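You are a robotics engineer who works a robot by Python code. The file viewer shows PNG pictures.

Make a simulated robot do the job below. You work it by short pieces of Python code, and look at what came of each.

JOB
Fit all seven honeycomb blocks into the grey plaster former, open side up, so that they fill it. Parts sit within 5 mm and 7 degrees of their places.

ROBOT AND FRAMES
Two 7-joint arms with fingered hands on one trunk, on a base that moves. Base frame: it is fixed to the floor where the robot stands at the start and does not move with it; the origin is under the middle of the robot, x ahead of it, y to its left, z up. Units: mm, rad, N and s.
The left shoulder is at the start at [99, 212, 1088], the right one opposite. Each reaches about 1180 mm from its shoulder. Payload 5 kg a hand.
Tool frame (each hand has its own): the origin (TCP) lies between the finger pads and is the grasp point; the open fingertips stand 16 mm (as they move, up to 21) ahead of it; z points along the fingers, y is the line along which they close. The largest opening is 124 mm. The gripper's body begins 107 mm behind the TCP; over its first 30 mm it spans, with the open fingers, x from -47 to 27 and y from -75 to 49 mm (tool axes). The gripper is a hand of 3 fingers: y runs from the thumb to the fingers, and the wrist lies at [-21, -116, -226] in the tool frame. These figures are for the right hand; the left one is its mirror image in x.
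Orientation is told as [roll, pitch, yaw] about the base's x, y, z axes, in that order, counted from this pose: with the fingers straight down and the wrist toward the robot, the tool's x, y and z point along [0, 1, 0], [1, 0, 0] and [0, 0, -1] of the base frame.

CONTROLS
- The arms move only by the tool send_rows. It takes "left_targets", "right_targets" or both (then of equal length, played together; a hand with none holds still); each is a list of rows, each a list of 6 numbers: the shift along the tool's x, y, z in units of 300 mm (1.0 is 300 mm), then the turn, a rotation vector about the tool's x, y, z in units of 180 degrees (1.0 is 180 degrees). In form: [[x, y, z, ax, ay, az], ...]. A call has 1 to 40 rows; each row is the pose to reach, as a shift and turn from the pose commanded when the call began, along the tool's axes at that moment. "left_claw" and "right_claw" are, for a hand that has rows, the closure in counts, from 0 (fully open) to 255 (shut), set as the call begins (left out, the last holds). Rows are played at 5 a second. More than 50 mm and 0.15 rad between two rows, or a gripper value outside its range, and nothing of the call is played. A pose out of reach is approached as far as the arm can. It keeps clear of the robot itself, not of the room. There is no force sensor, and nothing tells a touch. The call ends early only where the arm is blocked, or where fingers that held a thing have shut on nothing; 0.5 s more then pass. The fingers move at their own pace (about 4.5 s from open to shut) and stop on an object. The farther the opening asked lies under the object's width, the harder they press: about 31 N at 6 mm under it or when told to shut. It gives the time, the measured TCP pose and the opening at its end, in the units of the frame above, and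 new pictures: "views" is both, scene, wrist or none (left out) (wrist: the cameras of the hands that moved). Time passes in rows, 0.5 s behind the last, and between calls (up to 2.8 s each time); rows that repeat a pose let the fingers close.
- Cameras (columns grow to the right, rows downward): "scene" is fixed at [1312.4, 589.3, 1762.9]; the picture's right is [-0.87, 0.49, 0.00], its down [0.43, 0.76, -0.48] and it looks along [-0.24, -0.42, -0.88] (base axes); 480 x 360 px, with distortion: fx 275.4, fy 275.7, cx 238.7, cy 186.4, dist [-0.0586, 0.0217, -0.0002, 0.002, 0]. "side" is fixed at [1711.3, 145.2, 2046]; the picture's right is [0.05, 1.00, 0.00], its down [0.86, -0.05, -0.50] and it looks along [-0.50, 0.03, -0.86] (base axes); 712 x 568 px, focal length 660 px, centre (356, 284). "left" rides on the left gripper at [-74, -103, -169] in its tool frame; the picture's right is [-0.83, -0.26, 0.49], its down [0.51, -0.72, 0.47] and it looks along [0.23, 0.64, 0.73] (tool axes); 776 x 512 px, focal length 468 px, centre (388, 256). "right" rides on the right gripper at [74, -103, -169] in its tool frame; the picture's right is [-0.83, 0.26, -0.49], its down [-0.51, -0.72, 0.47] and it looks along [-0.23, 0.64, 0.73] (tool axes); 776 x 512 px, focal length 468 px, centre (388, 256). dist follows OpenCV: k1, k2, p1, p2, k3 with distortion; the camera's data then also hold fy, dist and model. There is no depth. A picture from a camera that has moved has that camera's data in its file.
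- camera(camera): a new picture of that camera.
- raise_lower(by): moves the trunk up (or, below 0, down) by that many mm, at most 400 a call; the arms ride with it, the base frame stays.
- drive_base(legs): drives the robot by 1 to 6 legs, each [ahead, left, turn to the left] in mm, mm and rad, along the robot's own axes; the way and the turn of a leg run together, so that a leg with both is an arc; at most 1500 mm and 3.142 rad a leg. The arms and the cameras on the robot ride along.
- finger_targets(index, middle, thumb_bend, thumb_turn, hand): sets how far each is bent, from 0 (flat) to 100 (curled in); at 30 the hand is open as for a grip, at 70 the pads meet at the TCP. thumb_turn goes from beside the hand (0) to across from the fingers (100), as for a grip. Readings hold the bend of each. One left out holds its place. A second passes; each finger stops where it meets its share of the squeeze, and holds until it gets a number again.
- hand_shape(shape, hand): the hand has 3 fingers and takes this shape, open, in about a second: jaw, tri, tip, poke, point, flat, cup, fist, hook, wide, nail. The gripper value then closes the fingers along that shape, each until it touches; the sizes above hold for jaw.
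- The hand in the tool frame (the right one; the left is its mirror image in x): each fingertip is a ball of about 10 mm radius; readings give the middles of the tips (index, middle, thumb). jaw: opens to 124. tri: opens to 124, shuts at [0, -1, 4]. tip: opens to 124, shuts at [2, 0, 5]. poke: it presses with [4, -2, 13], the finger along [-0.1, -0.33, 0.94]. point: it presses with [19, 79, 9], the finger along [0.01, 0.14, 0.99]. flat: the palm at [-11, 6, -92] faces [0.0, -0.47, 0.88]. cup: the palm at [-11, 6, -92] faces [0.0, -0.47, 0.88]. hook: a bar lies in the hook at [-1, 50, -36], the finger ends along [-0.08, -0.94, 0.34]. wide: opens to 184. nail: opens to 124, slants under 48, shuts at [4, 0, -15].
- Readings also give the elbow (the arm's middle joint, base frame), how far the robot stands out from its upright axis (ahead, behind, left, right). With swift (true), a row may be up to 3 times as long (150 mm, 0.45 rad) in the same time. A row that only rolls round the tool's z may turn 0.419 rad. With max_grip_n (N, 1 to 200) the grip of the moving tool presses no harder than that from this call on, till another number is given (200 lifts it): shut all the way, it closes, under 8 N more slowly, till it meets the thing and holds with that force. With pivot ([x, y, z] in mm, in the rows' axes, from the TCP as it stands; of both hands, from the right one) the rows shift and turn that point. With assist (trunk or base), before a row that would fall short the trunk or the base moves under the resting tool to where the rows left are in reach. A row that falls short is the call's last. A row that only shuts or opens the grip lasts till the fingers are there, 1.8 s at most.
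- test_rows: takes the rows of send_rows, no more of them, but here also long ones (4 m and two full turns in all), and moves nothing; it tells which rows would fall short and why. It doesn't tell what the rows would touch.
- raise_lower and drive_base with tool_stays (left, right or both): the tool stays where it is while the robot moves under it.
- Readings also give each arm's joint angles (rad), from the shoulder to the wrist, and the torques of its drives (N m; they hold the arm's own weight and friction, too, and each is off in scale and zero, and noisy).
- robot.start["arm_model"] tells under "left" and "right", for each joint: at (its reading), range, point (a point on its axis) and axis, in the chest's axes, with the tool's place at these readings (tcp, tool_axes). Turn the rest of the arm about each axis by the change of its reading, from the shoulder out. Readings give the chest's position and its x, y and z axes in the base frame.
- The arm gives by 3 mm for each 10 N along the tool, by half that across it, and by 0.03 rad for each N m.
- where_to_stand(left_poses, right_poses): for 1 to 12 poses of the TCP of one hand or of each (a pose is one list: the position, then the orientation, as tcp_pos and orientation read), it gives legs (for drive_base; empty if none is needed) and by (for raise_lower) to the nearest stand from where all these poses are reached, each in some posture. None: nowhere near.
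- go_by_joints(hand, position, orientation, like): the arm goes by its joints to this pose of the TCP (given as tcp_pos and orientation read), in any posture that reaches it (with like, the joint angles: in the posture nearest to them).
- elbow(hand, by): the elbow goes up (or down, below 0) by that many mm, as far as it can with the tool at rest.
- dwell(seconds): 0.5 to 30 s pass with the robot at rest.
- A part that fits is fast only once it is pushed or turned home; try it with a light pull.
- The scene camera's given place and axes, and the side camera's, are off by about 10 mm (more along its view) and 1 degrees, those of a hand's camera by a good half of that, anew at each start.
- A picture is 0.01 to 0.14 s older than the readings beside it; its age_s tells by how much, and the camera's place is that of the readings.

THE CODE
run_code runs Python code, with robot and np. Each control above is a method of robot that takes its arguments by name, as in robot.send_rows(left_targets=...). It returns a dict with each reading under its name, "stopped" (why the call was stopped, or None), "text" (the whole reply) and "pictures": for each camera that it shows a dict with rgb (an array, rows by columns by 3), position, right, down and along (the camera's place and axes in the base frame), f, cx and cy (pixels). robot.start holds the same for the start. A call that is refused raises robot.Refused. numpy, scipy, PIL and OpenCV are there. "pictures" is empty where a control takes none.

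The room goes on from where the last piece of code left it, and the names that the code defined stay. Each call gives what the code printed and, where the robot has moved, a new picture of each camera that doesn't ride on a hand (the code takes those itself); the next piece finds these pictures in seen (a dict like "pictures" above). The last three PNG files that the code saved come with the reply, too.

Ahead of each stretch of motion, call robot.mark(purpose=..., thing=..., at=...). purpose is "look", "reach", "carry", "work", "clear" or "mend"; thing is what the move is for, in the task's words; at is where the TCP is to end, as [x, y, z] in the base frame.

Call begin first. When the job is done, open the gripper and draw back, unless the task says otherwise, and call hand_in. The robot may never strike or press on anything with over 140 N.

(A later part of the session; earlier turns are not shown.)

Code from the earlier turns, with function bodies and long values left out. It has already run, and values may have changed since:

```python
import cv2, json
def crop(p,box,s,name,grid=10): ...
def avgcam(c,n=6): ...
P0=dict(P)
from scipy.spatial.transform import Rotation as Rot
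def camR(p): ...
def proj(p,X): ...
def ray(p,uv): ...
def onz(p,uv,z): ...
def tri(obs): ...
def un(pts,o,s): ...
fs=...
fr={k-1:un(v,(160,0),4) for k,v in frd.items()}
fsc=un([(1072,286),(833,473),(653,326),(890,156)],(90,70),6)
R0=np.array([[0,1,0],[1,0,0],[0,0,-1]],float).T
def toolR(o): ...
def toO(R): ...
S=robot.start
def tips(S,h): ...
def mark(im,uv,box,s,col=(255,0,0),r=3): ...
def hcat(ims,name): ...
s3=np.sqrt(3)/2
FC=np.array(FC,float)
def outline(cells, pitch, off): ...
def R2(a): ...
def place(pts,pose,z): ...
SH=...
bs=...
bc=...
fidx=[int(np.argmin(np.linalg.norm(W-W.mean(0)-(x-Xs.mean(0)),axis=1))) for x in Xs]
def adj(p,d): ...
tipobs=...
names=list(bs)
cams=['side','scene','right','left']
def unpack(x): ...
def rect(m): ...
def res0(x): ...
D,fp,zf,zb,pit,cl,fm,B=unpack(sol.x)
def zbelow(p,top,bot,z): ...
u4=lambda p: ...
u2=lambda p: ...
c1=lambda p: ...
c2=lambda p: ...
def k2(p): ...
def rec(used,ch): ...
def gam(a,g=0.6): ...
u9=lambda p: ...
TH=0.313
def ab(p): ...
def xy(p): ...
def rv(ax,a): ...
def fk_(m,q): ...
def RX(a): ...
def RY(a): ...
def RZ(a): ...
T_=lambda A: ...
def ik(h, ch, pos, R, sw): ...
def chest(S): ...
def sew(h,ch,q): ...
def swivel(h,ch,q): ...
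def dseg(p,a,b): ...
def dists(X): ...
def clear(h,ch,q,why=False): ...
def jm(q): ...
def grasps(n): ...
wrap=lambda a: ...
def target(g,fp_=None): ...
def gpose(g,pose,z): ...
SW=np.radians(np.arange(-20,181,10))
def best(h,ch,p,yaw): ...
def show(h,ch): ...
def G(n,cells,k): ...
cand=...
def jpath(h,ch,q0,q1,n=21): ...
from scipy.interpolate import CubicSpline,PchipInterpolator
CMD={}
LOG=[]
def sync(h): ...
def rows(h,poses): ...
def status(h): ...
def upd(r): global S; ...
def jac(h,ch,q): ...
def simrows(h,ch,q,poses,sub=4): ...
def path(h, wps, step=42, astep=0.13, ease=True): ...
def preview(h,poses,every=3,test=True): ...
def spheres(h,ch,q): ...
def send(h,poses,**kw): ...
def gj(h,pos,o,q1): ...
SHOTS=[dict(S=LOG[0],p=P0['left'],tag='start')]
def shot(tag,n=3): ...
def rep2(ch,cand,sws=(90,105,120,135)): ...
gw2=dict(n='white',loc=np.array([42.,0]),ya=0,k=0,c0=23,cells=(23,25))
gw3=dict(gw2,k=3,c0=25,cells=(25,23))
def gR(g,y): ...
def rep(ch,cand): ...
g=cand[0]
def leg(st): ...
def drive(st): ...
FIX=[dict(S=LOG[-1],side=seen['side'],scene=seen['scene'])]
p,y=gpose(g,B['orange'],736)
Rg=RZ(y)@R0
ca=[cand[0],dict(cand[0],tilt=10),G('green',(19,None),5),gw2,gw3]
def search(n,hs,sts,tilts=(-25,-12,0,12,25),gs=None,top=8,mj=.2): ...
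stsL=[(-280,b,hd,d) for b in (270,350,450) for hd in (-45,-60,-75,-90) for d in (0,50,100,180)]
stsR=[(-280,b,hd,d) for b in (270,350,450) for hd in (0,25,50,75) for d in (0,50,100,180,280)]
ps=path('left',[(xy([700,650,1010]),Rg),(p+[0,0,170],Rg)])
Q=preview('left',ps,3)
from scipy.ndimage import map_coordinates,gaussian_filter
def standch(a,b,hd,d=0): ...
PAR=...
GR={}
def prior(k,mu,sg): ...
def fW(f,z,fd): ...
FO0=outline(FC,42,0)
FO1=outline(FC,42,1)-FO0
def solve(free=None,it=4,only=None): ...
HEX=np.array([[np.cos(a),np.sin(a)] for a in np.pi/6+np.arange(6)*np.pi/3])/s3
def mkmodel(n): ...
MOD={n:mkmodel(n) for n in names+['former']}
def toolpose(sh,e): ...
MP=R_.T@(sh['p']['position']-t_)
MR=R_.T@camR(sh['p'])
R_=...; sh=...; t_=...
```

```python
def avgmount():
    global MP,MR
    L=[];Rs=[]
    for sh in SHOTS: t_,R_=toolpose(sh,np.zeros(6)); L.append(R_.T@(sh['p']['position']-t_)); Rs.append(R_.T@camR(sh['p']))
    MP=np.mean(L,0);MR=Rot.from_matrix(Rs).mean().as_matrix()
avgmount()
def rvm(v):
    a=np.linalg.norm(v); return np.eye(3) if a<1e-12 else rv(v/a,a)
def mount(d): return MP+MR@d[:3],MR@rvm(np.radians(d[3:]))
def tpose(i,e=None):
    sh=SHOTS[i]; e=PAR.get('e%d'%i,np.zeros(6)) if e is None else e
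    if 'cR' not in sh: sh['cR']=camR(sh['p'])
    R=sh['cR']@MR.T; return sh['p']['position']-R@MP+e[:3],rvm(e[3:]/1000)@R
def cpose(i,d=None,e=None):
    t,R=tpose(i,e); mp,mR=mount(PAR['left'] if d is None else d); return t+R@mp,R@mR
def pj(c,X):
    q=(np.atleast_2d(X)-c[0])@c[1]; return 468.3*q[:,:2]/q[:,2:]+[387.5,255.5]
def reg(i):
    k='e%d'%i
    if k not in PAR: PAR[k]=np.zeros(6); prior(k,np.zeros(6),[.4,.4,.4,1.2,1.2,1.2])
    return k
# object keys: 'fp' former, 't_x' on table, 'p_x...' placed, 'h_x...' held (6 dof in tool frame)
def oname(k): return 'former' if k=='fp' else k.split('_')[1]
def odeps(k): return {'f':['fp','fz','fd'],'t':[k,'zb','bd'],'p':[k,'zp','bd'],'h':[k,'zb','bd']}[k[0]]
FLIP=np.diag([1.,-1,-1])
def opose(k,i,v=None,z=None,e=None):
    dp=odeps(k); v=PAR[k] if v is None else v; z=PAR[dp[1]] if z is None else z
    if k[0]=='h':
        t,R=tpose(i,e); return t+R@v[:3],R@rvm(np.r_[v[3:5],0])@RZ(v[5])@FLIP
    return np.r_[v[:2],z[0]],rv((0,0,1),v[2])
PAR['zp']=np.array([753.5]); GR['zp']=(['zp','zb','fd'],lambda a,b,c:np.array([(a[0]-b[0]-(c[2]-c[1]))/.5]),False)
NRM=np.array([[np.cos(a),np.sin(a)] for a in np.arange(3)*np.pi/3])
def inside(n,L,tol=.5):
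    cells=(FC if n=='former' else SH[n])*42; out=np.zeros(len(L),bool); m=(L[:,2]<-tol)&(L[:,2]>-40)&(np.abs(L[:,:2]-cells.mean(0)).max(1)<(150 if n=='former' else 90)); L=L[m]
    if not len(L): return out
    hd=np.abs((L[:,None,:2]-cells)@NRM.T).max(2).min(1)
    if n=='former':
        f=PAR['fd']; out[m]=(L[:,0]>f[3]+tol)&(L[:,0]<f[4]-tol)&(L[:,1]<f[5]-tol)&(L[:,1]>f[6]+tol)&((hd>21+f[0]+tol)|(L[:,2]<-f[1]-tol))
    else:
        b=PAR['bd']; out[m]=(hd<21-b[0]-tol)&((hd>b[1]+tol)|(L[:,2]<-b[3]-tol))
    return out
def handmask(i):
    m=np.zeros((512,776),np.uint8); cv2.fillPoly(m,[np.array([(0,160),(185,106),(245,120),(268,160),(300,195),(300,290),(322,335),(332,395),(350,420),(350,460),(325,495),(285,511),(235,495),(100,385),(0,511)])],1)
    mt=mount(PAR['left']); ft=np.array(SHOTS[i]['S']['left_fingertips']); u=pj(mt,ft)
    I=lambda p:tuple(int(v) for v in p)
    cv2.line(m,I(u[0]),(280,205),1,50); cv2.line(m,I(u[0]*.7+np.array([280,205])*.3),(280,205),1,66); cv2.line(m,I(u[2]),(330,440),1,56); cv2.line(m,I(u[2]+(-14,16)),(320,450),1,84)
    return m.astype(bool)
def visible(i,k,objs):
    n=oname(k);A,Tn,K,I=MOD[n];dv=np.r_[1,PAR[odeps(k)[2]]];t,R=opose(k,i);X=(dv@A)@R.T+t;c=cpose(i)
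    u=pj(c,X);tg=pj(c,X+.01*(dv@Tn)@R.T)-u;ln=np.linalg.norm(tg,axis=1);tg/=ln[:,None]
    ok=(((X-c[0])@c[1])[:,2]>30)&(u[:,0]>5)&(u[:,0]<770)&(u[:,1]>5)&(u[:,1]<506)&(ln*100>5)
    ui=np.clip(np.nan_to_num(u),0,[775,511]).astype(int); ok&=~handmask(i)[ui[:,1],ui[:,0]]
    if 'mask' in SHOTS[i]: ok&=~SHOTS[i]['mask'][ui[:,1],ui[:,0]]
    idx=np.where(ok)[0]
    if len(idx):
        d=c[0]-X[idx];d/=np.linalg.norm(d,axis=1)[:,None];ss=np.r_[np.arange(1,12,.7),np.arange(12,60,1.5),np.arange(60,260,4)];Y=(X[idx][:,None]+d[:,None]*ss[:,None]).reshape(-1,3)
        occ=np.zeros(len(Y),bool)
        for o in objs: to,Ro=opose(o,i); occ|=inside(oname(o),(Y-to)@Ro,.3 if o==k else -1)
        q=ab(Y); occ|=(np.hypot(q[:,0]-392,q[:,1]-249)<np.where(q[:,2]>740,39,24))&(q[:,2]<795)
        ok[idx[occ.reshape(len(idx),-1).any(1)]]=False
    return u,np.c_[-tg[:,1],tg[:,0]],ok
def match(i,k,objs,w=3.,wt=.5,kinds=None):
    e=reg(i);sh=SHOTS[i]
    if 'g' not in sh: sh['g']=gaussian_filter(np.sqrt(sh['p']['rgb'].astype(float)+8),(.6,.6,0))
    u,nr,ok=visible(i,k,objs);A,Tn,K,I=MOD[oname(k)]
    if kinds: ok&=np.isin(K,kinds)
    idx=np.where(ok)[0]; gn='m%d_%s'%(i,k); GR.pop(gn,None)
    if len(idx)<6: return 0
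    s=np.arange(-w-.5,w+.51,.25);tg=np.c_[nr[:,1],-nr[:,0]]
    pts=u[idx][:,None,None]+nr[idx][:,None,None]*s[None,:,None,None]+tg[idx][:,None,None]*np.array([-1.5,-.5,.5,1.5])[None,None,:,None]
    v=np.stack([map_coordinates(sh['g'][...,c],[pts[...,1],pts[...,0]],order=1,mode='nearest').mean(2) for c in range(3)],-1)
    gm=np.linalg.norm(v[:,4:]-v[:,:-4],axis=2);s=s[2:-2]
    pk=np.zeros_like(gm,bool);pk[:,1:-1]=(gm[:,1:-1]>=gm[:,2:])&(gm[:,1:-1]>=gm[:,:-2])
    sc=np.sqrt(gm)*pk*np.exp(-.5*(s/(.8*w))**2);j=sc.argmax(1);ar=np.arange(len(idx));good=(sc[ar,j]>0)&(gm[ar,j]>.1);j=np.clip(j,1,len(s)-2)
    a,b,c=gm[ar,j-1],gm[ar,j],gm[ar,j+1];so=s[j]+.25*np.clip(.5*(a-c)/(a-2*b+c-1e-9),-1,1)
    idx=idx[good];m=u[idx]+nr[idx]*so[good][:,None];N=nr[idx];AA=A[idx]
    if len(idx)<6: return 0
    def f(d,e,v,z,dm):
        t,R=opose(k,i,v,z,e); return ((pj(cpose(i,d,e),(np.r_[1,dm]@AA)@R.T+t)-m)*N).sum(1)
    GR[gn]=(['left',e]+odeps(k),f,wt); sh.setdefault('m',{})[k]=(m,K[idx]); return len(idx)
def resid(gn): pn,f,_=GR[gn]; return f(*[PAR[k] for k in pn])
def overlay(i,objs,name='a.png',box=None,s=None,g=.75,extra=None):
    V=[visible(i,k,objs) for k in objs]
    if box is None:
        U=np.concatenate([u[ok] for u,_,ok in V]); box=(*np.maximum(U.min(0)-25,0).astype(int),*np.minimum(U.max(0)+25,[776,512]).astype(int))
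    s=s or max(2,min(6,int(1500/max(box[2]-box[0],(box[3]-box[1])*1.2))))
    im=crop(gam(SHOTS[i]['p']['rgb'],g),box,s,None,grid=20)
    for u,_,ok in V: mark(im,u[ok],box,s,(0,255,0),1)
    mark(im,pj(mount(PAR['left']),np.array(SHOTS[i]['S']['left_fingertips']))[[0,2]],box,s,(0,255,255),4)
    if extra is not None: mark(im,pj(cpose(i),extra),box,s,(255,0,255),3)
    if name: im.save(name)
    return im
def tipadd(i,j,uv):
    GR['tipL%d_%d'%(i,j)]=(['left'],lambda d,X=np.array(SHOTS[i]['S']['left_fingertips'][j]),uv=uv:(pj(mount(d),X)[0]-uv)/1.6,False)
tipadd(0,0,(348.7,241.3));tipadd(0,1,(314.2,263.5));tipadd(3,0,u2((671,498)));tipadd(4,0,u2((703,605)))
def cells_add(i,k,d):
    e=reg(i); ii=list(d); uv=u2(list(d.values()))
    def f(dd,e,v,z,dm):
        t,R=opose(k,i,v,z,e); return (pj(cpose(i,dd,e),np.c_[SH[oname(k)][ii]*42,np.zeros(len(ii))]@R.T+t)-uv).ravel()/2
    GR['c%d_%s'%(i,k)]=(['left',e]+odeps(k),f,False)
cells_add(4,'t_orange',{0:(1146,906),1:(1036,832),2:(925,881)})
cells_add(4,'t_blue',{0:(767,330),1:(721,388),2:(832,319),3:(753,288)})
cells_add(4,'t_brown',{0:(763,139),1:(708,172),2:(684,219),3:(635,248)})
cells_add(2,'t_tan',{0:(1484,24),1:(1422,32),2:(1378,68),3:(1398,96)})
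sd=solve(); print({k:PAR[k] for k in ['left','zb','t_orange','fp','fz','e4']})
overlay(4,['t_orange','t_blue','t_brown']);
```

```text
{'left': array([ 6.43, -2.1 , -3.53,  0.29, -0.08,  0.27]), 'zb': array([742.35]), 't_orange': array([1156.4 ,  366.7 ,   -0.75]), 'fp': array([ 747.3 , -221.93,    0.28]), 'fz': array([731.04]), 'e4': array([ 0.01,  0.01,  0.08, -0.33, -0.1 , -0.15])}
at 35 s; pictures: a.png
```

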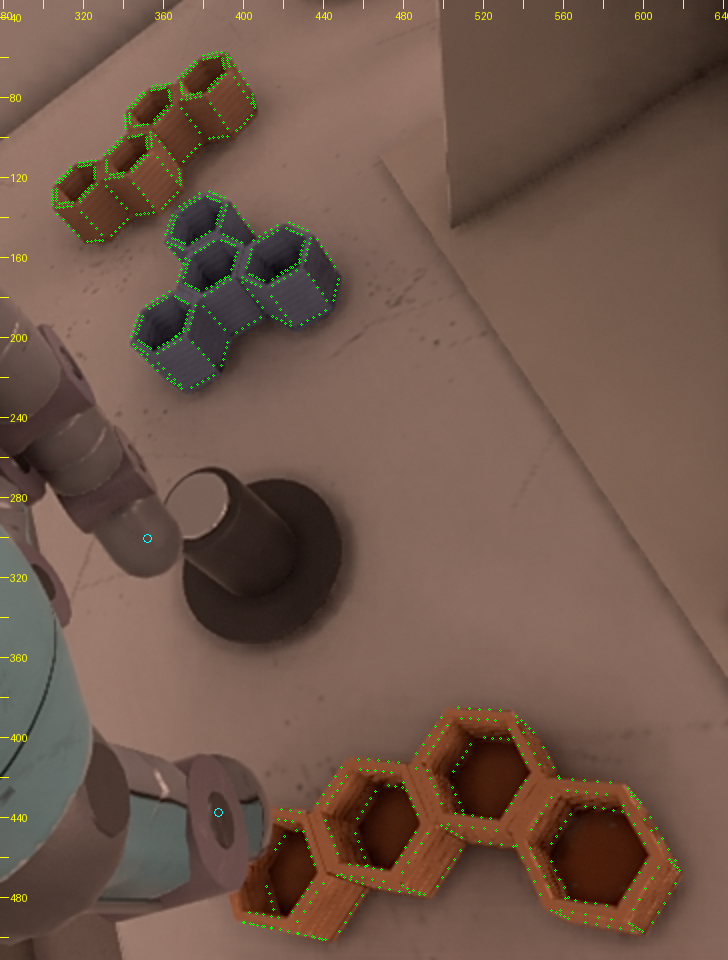

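```python
def fit(i,objs,ws=(2.5,1.6),allfree=True,occ=(),kinds=None):
    for j,w in enumerate(ws):
        ns=[match(i,k,list(objs)+list(occ),w,kinds=kinds) for k in objs]
        sd=solve(None if allfree and j>=len(ws)-2 else list(objs)+['e%d'%i],it=3 if j>=len(ws)-2 else 6)
    for k,n_ in zip(objs,ns):
        if n_: r_=resid('m%d_%s'%(i,k)); print(' ',i,k,n_,'mad %.2f inl %.2f'%(np.median(np.abs(r_)),(np.abs(r_)<.7).mean()),np.round(PAR[k],4).tolist(),sd[k][:2])
    return sd
fit(2,['t_tan']); sd=fit(4,['t_orange','t_blue','t_brown'])
def show(*ks):
    for k in ks: print(k,PAR[k],'+-',sd.get(k))
show('left','zb','bd','fz','fp','e4','e2')
overlay(4,['t_orange']);
p,y=gpose(g,PAR['t_orange'],PAR['zb'][0]-5); Rg=RZ(y)@R0; print(p,y)
ps=path('left',[(p,Rg)]); preview('left',ps,2);
```

```text
2 t_tan 257 mad 0.26 inl 0.77 [1176.5063, -294.1073, 0.7372] [1.03 1.4 ]
  4 t_orange 311 mad 0.36 inl 0.80 [1156.2036, 367.0199, -0.7559] [0.88 0.76]
  4 t_blue 276 mad 0.20 inl 0.90 [1289.7547, 48.7581, 0.747] [0.67 1.06]
  4 t_brown 270 mad 0.31 inl 0.76 [1293.7119, -126.8332, 0.099] [0.79 1.31]
left [ 6.28 -2.47 -4.37  0.22 -0.03  0.16] +- [0.75 0.71 1.28 0.12 0.11 0.12]
zb [742.06] +- [1.06]
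bd [ 0.98 16.26 33.21 27.96] +- [0.1  0.09 0.34 0.55]
fz [730.9] +- [0.96]
fp [ 747.33 -221.87    0.28] +- [0.72 0.68 0.  ]
e4 [ 0.03 -0.03  0.13 -0.61  0.02  0.01] +- [0.39 0.39 0.39 1.08 1.16 1.08]
e2 [-0.04  0.02 -0.06  0.36  0.41 -0.05] +- [0.39 0.4  0.4  1.14 1.11 1.1 ]
[1206.88  344.24  737.06] -1.2795036820338508
0 [687. 664. 886.] phi -91 [ 1.04  1.28 -0.77  1.1  -1.12  1.13  1.89] sw 35 (92, 'board2', 16) jm 0.88
2 [687. 664. 815.] phi -91 [ 0.99  1.21 -0.78  1.   -1.11  1.08  1.8 ] sw 38 (61, 'board2', 16) jm 0.93
4 [686. 664. 751.] phi -91 [ 0.97  1.12 -0.78  0.88 -1.1   1.06  1.7 ] sw 39 (38, 'board2', 9) jm 0.85
5 [686. 664. 737.] phi -91 [ 0.97  1.1  -0.78  0.85 -1.1   1.05  1.68] sw 39 (31, 'board2', 9) jm 0.81
worst (31, 'board2', 9, 5) n 6
every row is in reach
at 35 s; pictures: scene, side, a.png
```

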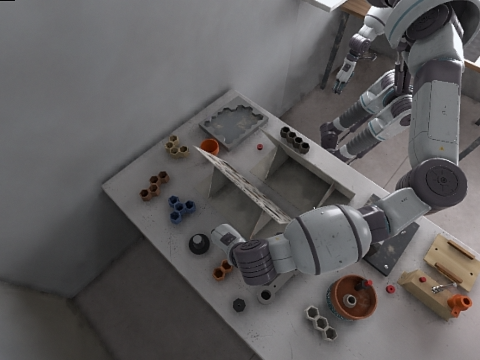

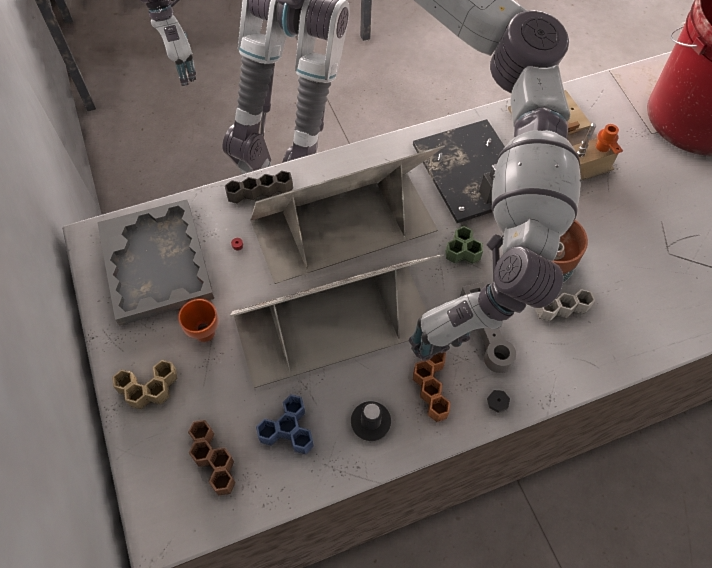

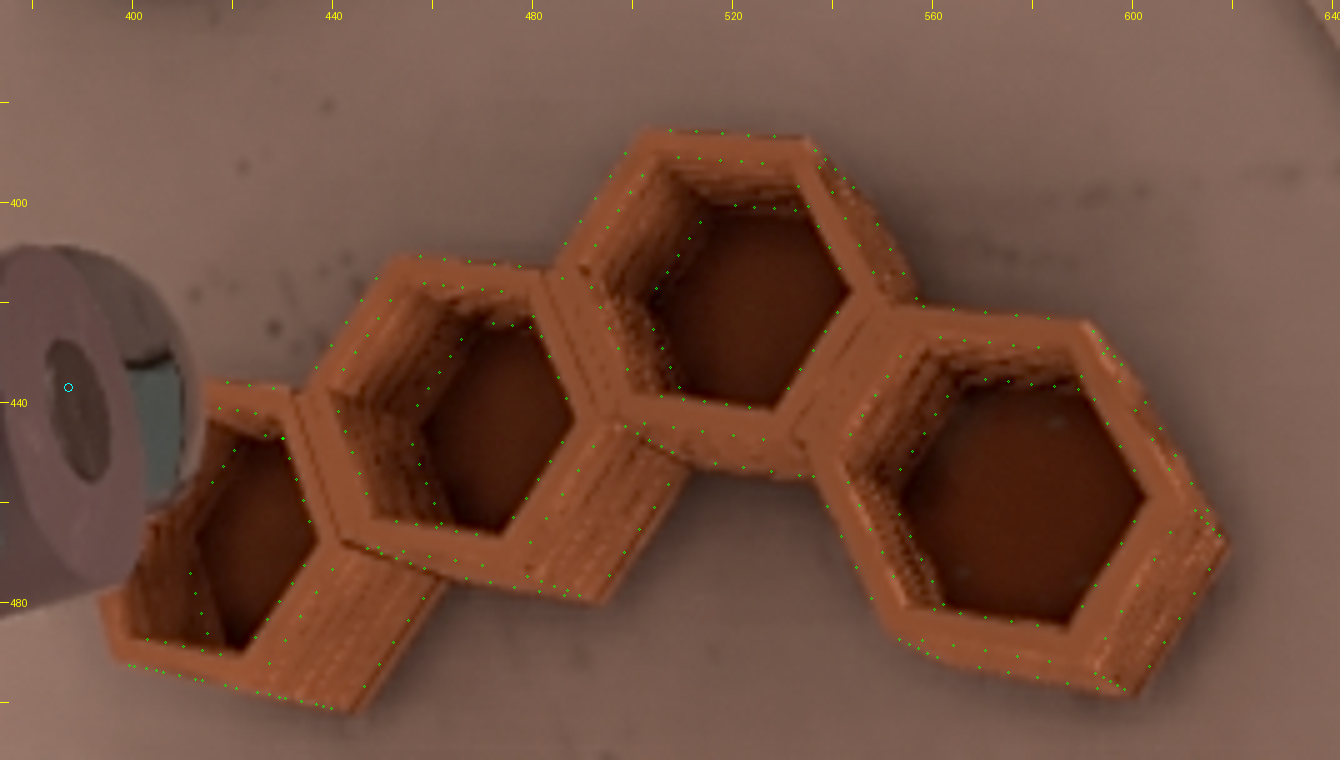

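```python
r=send('left',ps)
if not r['stopped']:
    shot('orange down'); i=len(SHOTS)-1; sd=fit(i,['t_orange','t_blue','t_brown'],(5,4,2.5,1.6)); show('left','zb','bd','e%d'%i)
    t_,R_=tpose(i); p,y=gpose(g,PAR['t_orange'],PAR['zb'][0]); print('grasp point in tool',R_.T@(p-t_),'dyaw',wrap(y-toO(R_)[2]))
    overlay(i,['t_orange','t_blue'])
```

```text
t 36.3 stop None tcp [1209.6  343.9  735.2] ab [688. 663. 735.] o [0.0, -0.002, -1.278] err [ 2.72 -0.34 -1.86] gap 49.6
  q [ 0.97  1.09 -0.78  0.84 -1.1   1.06  1.68] sw 39 elbow [ 323.  916. 1118.] chest [-255.  613. 1309.] pitch 0.368 (31, 'board2', 9, 0)
shot 5 orange down
  5 t_orange 154 mad 0.38 inl 0.76 [1156.1533, 366.9576, -0.7561] [0.83 0.69]
  5 t_blue 277 mad 0.27 inl 0.92 [1289.6866, 48.7403, 0.7471] [0.61 0.99]
  5 t_brown 88 mad 0.35 inl 0.81 [1293.6172, -126.8512, 0.0987] [0.74 1.22]
left [ 6.16 -2.63 -4.33  0.19 -0.    0.14] +- [0.65 0.6  1.22 0.09 0.09 0.1 ]
zb [742.08] +- [0.95]
bd [ 1.03 16.32 33.58 28.3 ] +- [0.07 0.07 0.23 0.36]
e5 [ 0.02  0.07 -0.05  0.38  0.09  0.24] +- [0.32 0.3  0.34 0.95 1.11 0.85]
grasp point in tool [-1.93 -0.51 -7.02] dyaw -0.001886718305945223
at 36 s; pictures: scene, side, hand.png, a.png
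```

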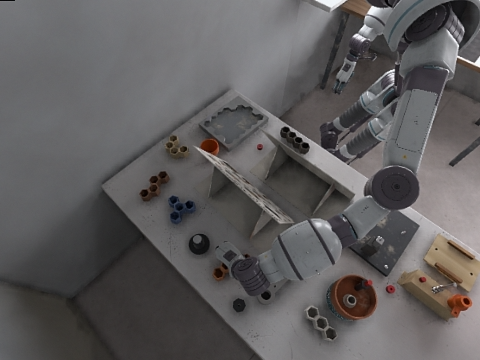

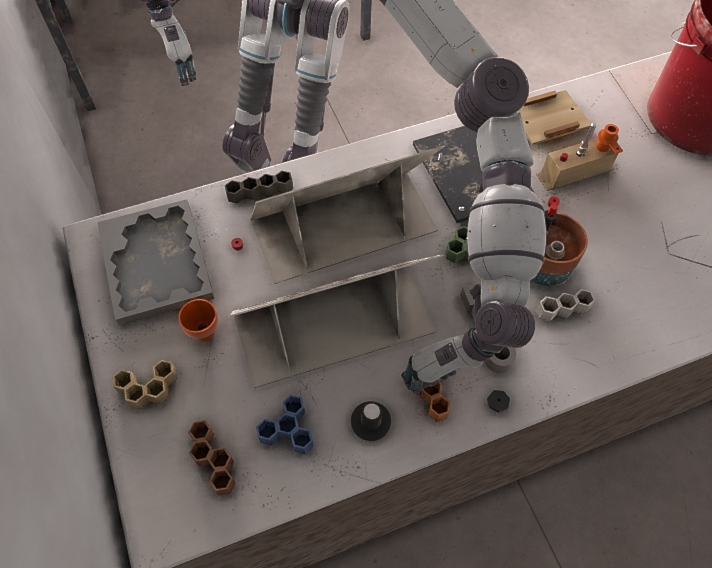

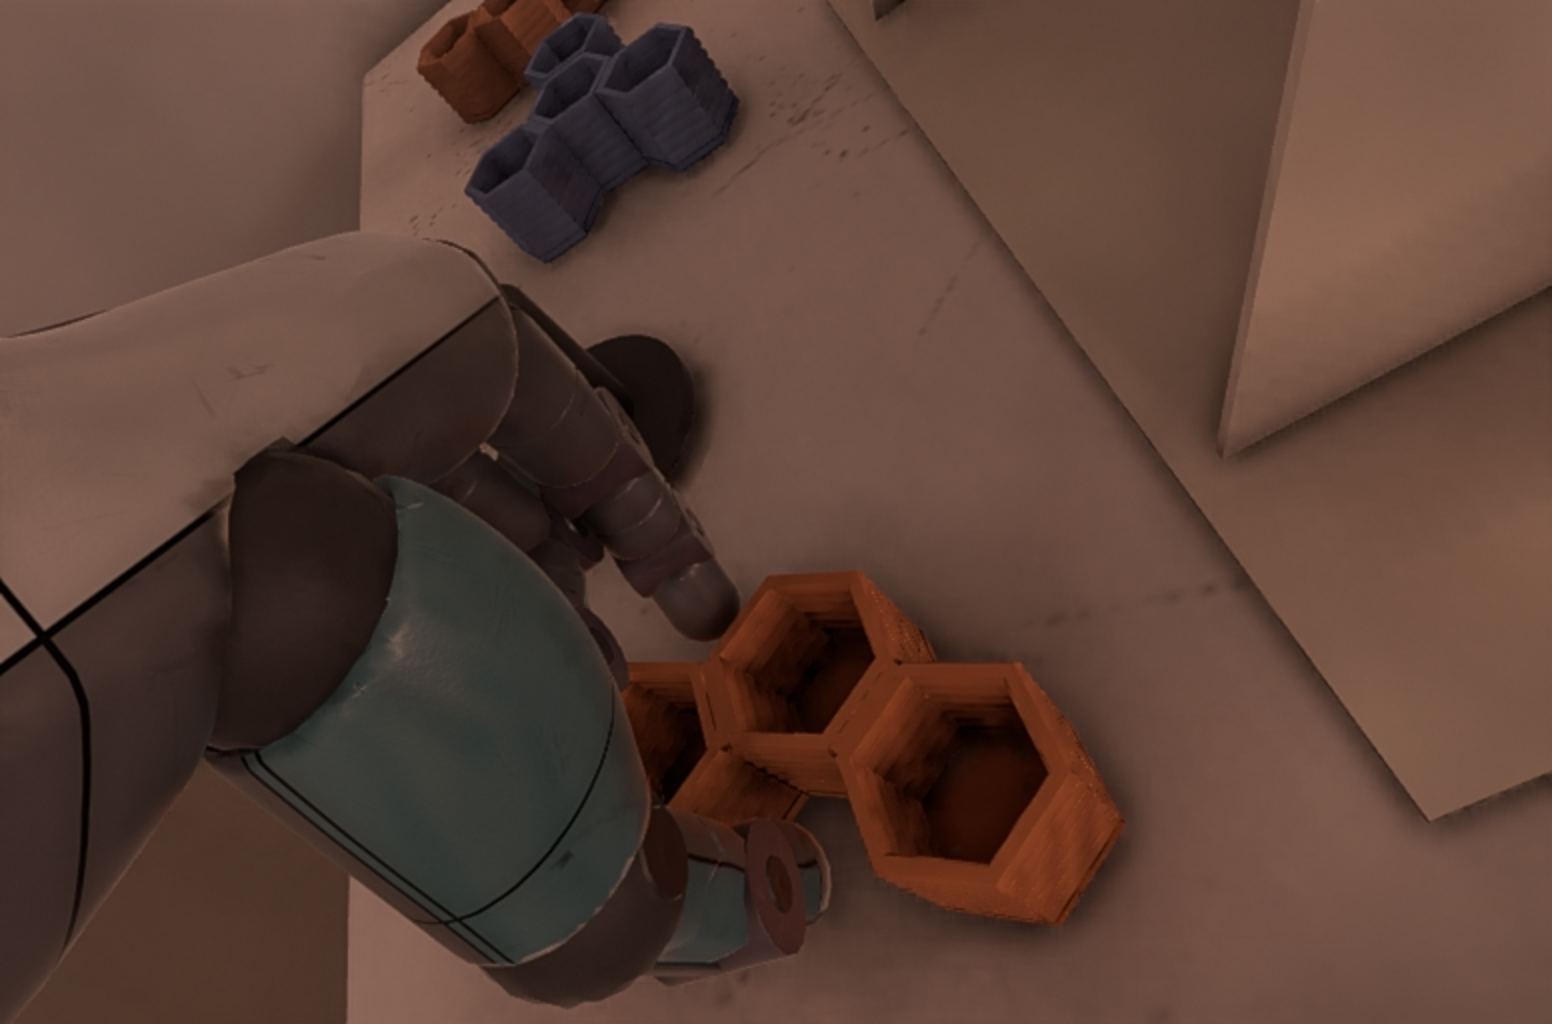

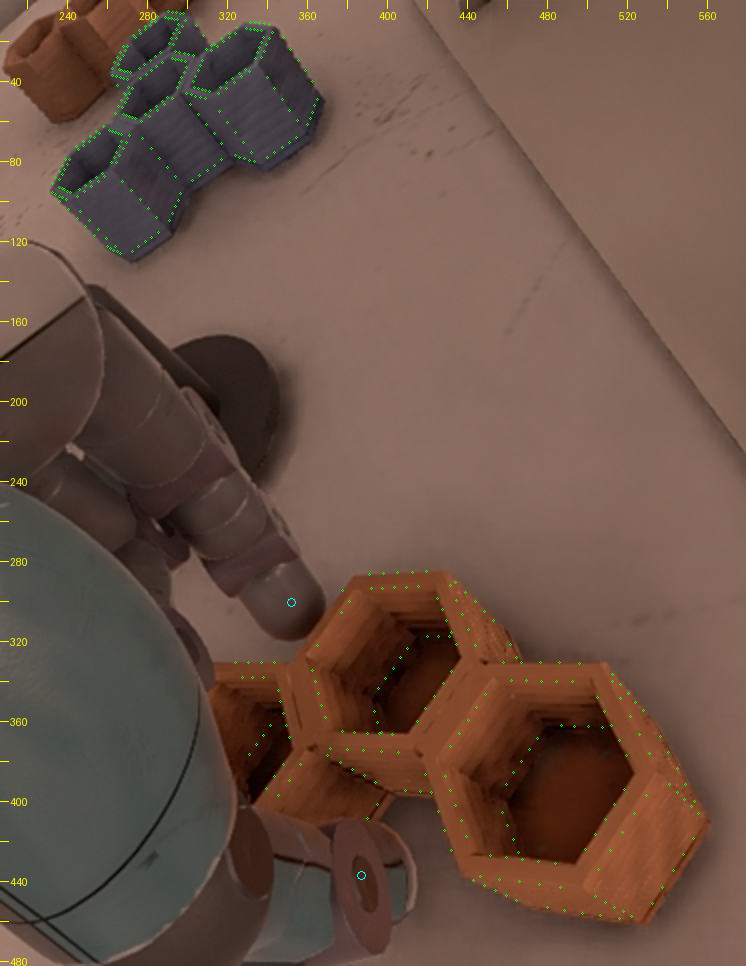

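```python
def rel(d=(0,0,0),dw=(0,0,0),yaw=0):
    p0,Rc=CMD['left']; return (p0+Rc@np.array(d,float)+np.array(dw,float),RZ(yaw)@Rc)
r=send('left',[rel((-1.9,0,0))]*2,left_claw=255,max_grip_n=25); print(S['left_fingertips'],S['left_bend'])
def holdinit(n,i,src=None,key=None):
    k=key or 'h_'+n; t,R=tpose(i); to,Ro=opose(src or 't_'+n,i); Rl=R.T@Ro@FLIP
    PAR[k]=np.r_[R.T@(to-t),0,0,np.arctan2(Rl[1,0],Rl[0,0])]; prior(k,PAR[k],[5,5,5,.1,.1,.2]); return k
shot('orange shut'); i=len(SHOTS)-1; k=holdinit('orange',i,key='h_orange_0'); sd=fit(i,[k,'t_blue'],(8,5,4,2.5,1.6)); print(opose(k,i)[0]); overlay(i,[k]);
```

```text
t 37.1 stop None tcp [1207.8  344.2  735.7] ab [687. 664. 736.] o [0.0, 0.0, -1.278] err [ 2.74  0.5  -1.36] gap 37.8
  q [ 0.96  1.1  -0.78  0.85 -1.1   1.05  1.68] sw 39 elbow [ 320.  920. 1117.] chest [-255.  613. 1309.] pitch 0.369 (30, 'board2', 9, 0)
[[-2.2, 27.1, 5.3], [13.1, -4.4, -56.6], [-0.1, -29.0, 2.2]] [58.0, 93.0, 58.0, 100.0]
shot 6 orange shut
  6 h_orange_0 144 mad 0.37 inl 0.76 [-41.5362, -36.453, -6.7619, 0.0048, -0.004, 1.0505] [0.68 0.81]
  6 t_blue 278 mad 0.25 inl 0.87 [1289.5614, 48.5973, 0.7477] [0.59 0.95]
[1156.22  365.37  742.03]
at 37 s; pictures: scene, side, hand.png, a.png
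```

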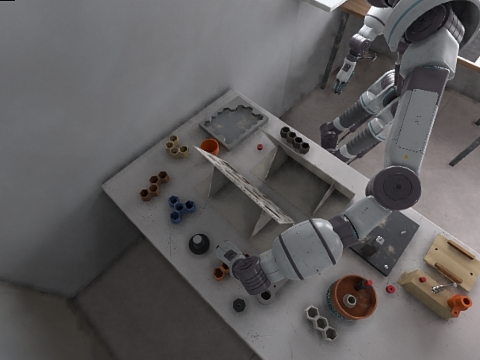

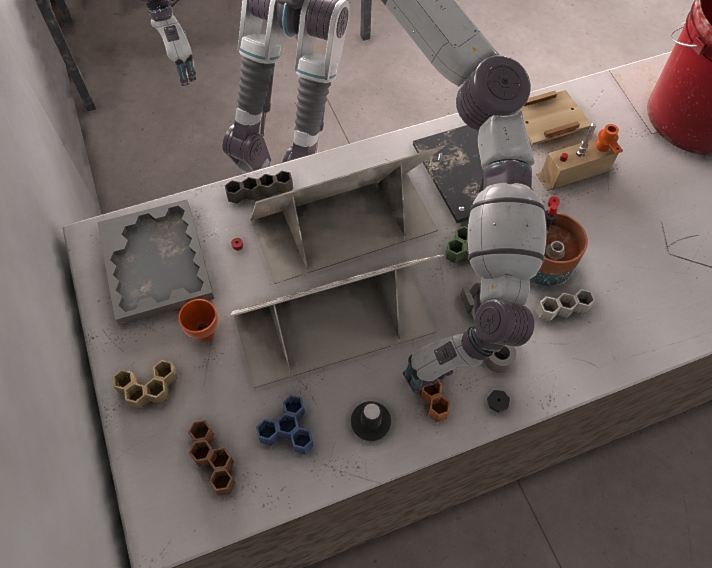

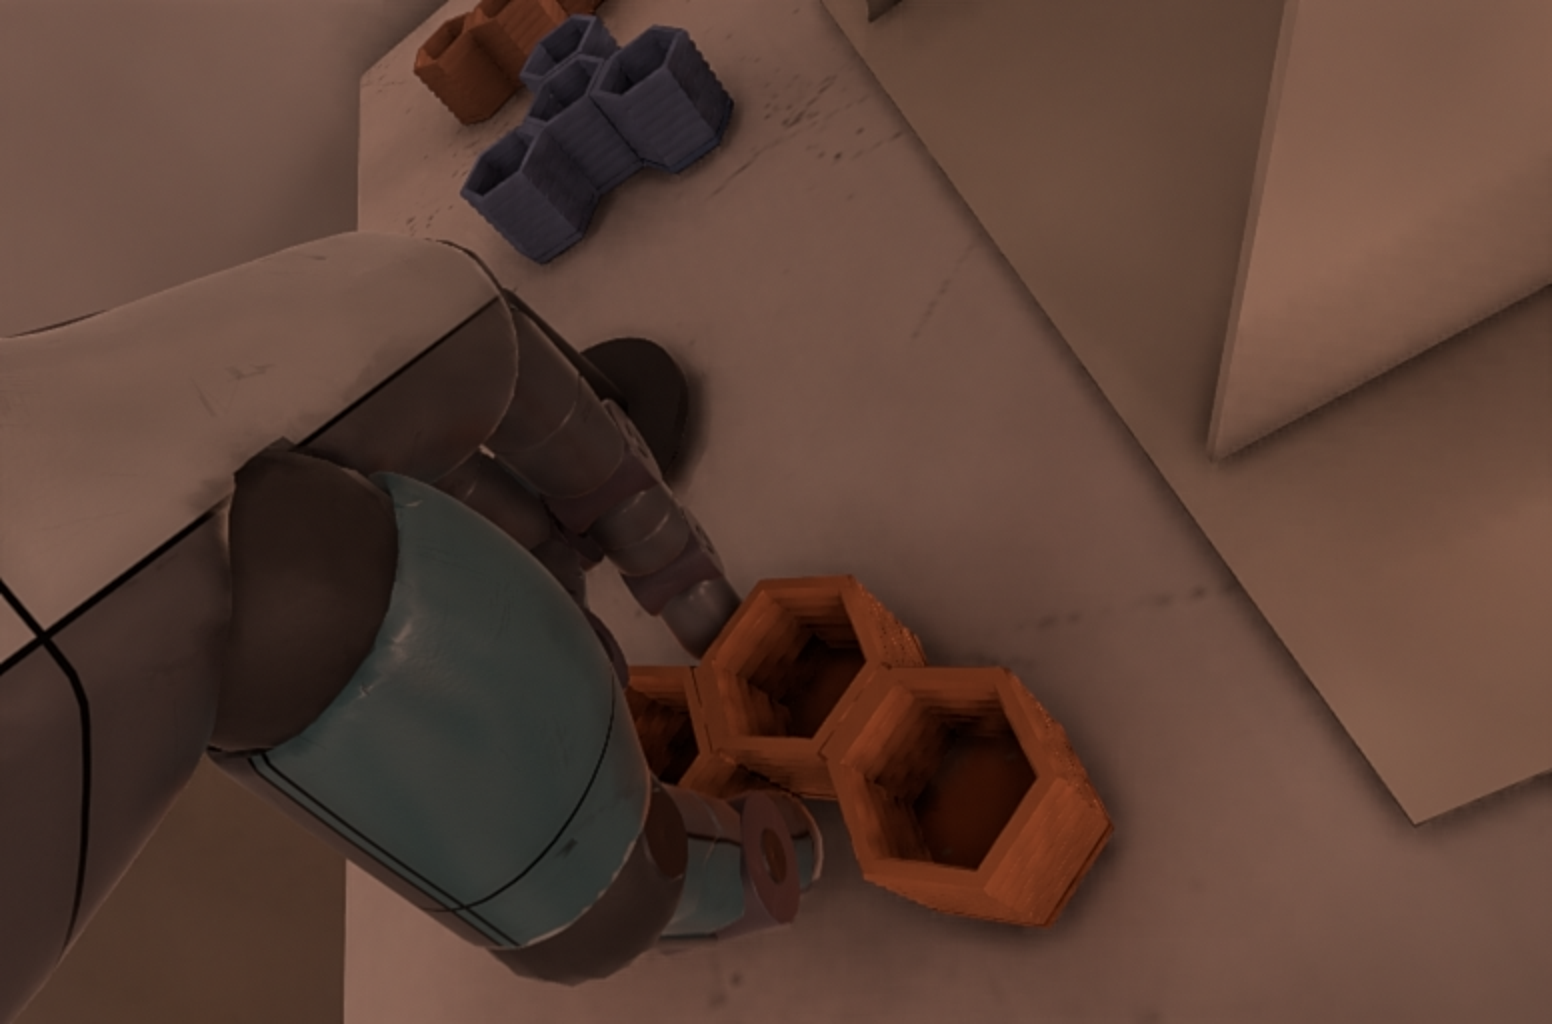

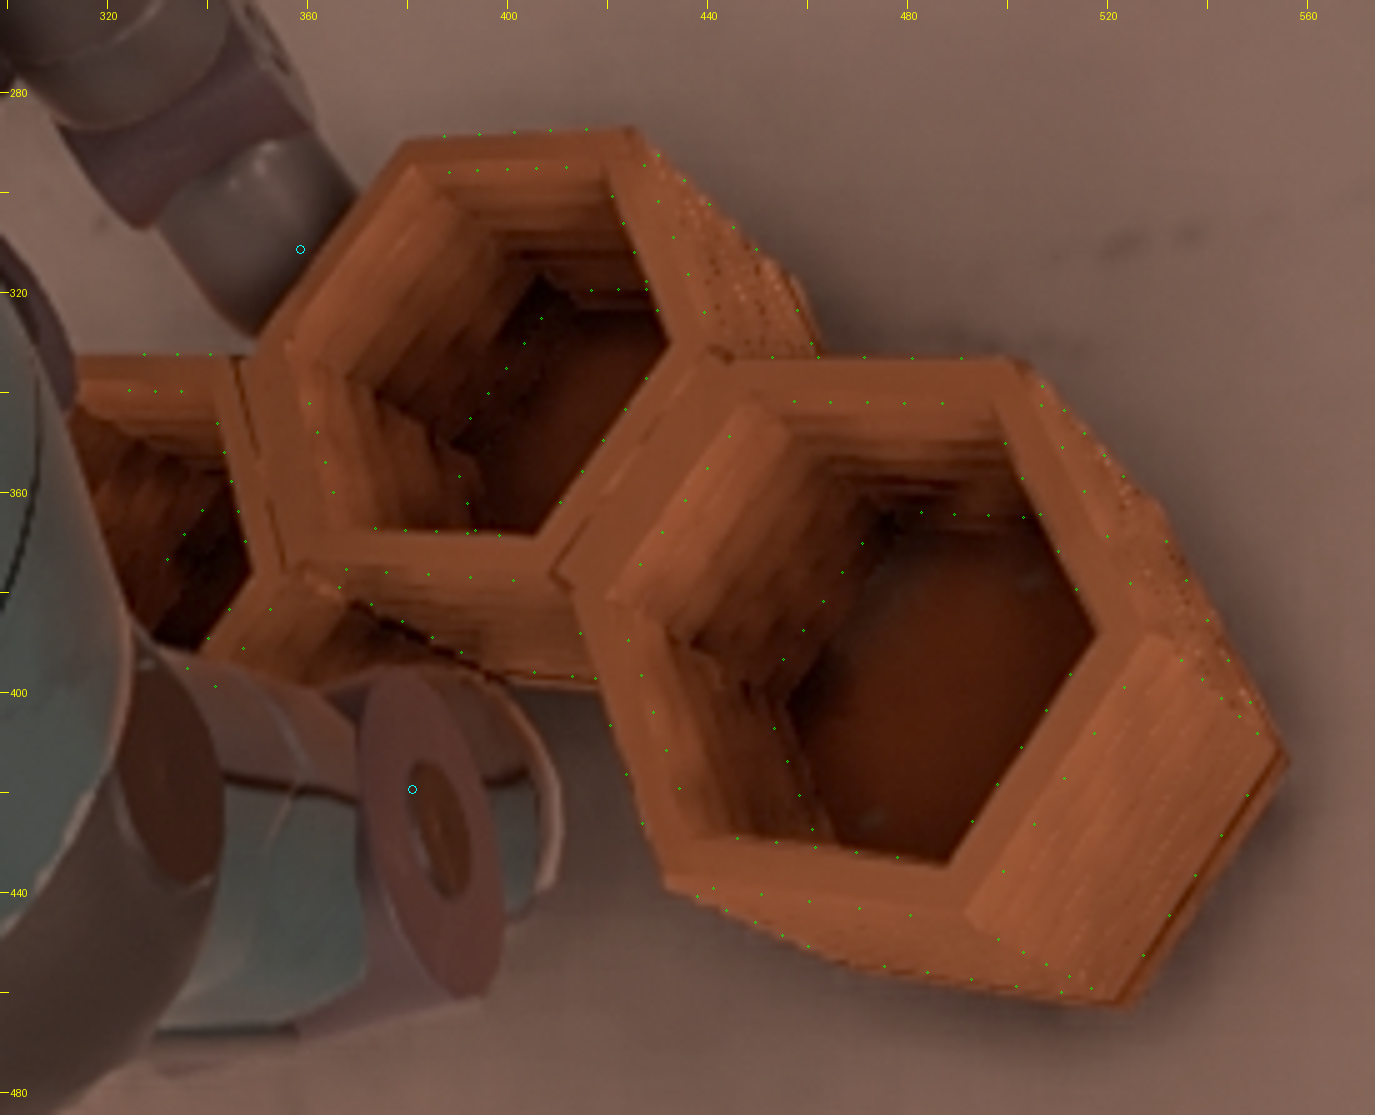

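```python
r=send('left',[rel()],left_claw=255); print(S['left_fingertips'],S['left_bend'])
def drop(k):
    for gn in [gn for gn in GR if k in GR[gn][0]]: del GR[gn]
    del PAR[k]
for n in names:
    A,Tn,K,I=MOD[n]; m=K!='floor'; MOD[n]=(A[m],Tn[m],K[m],I[m])
prior('bd',[1.0,16.3,35,32],[.5,.5,1,.1]); PAR['bd'][2:]=[35,32]
for i_,ob in [(2,['t_tan']),(4,['t_orange','t_blue','t_brown']),(5,['t_orange','t_blue','t_brown']),(6,['h_orange_0','t_blue'])]:
    for k in ob: match(i_,k,ob,1.6)
shot('orange shut2'); i=len(SHOTS)-1; PAR['h_orange_1']=PAR['h_orange_0'].copy(); k='h_orange_1'; prior(k,PAR[k],[5,5,5,.1,.1,.2]); sd=fit(i,[k,'t_blue'],(8,5,4,2.5,1.6)); print(opose(k,i)[0]); show('bd'); overlay(i,[k]);
pt,yt=gpose(g,target(g,PAR['fp']),0); ph=lambda d:RZ(TH+np.radians(d))@R0
p0=CMD['left'][0]
ps=path('left',[(p0+[0,0,130],CMD['left'][1]),(xy([675,655,1030]),ph(-80)),(xy([480,480,1075]),ph(-35)),(xy([260,260,1040]),ph(20)),(pt+[0,0,900],RZ(yt)@R0)],astep=.14); Q=preview('left',ps,2)
```

```text
t 38.2 stop None tcp [1207.9  343.9  735.7] ab [687. 664. 736.] o [0.0, 0.0, -1.278] err [ 2.84  0.2  -1.36] gap 23.8
  q [ 0.96  1.1  -0.78  0.85 -1.1   1.05  1.68] sw 39 elbow [ 320.  920. 1117.] chest [-255.  613. 1309.] pitch 0.368 (30, 'board2', 9, 0)
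[[-2.8, 20.9, 4.9], [12.8, -3.8, -61.6], [0.2, -21.1, 2.6]] [62.0, 96.0, 63.0, 100.0]
shot 7 orange shut2
  7 h_orange_1 113 mad 0.33 inl 0.72 [-41.765, -37.8746, -6.1057, -0.003, -0.0039, 1.074] [0.66 0.79]
  7 t_blue 278 mad 0.30 inl 0.83 [1289.5337, 48.3873, 0.748] [0.57 0.93]
[1155.6   366.37  741.44]
bd [ 1.09 16.34 34.46 32.  ] +- [0.06 0.05 0.22 0.1 ]
0 [684. 664. 760.] phi -91 [ 0.96  1.14 -0.78  0.91 -1.1   1.05  1.72] sw 39 (41, 'board2', 9) jm 0.88
2 [684. 664. 841.] phi -91 [ 0.99  1.25 -0.77  1.06 -1.11  1.09  1.84] sw 38 (65, 'board2', 16) jm 0.92
4 [683. 663. 923.] phi -90 [ 1.05  1.33 -0.76  1.17 -1.12  1.13  1.97] sw 34 (115, 'board2', 16) jm 0.88
6 [ 679.  659. 1004.] phi -84 [ 1.11  1.41 -0.74  1.28 -1.17  1.13  2.18] sw 30 (141, 'board2', 19) jm 0.82
8 [ 643.  626. 1051.] phi -70 [ 1.11  1.52 -0.76  1.54 -1.31  0.97  2.64] sw 32 (140, 'board2', 19) jm 0.36
10 [ 582.  573. 1066.] phi -57 [ 1.8   1.56 -1.46  1.66 -1.47  0.89  3.  ] sw 35 (135, 'board2', 19) jm 0.00
12 [ 522.  518. 1073.] phi -44 [ 3.71  1.42 -3.47  1.6  -1.28  0.8   3.  ] sw 40 (181, 'board2', 19) jm -0.90
14 [ 462.  463. 1075.] phi -31 [ 3.71  1.4  -3.47  1.47 -1.21  0.82  3.  ] sw 39 (221, 'board2', 19) jm -0.90
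16 [ 404.  405. 1071.] phi -18 [ 3.71  1.19 -3.47  1.47 -1.    0.86  3.  ] sw 39 (320, 'board2', 19) jm -0.90
18 [ 347.  347. 1063.] phi -6 [ 3.71  0.94 -3.47  1.47 -0.77  0.91  3.  ] sw 39 (286, 'self', 3) jm -0.90
20 [ 291.  290. 1051.] phi 8 [ 3.71  0.48 -3.47  1.47 -0.44  1.07  3.  ] sw 36 (202, 'self', 3) jm -0.90
22 [ 252.  253. 1036.] phi 24 [ 3.71  0.32 -3.47  1.47 -0.39  1.15  3.  ] sw 34 (166, 'self', 3) jm -0.90
24 [ 224.  229. 1013.] phi 40 [ 3.71  0.32 -3.47  1.47 -0.46  1.19  3.  ] sw 34 (166, 'self', 3) jm -0.90
26 [200. 209. 982.] phi 55 [ 3.71  0.32 -3.47  1.47 -0.59  1.29  3.  ] sw 34 (166, 'self', 3) jm -0.90
28 [184. 196. 945.] phi 71 [ 3.71 -0.76 -3.47  1.47 -1.01  2.55  3.  ] sw 15 (-62, 'self', 3) jm -0.90
30 [177. 191. 908.] phi 85 [ 3.71 -0.76 -3.47  1.47 -1.46  2.55  3.  ] sw 15 (-62, 'self', 3) jm -0.90
31 [176. 191. 900.] phi 88 [ 3.71 -0.76 -3.95  1.47 -1.24  2.55  3.  ] sw 50 (-53, 'self', 3) jm -1.38
worst (-62, 'self', 3, 28) n 32
left hand would fall short: row 14, 15, 16, 17, 18, 19, 20, 21, 22, 23, 24, 25, 26, 27, 28, 29, 30, 31, 32 (row 14: joint 5, 6, 7 at its end (1 is at the shoulder); short by 12.0 mm and 0.035 rad; another posture of the arm reaches the last pose; with assist the robot looks for a place from which the rows are in reach)
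at 38 s; pictures: scene, side, hand.png, a.png
```

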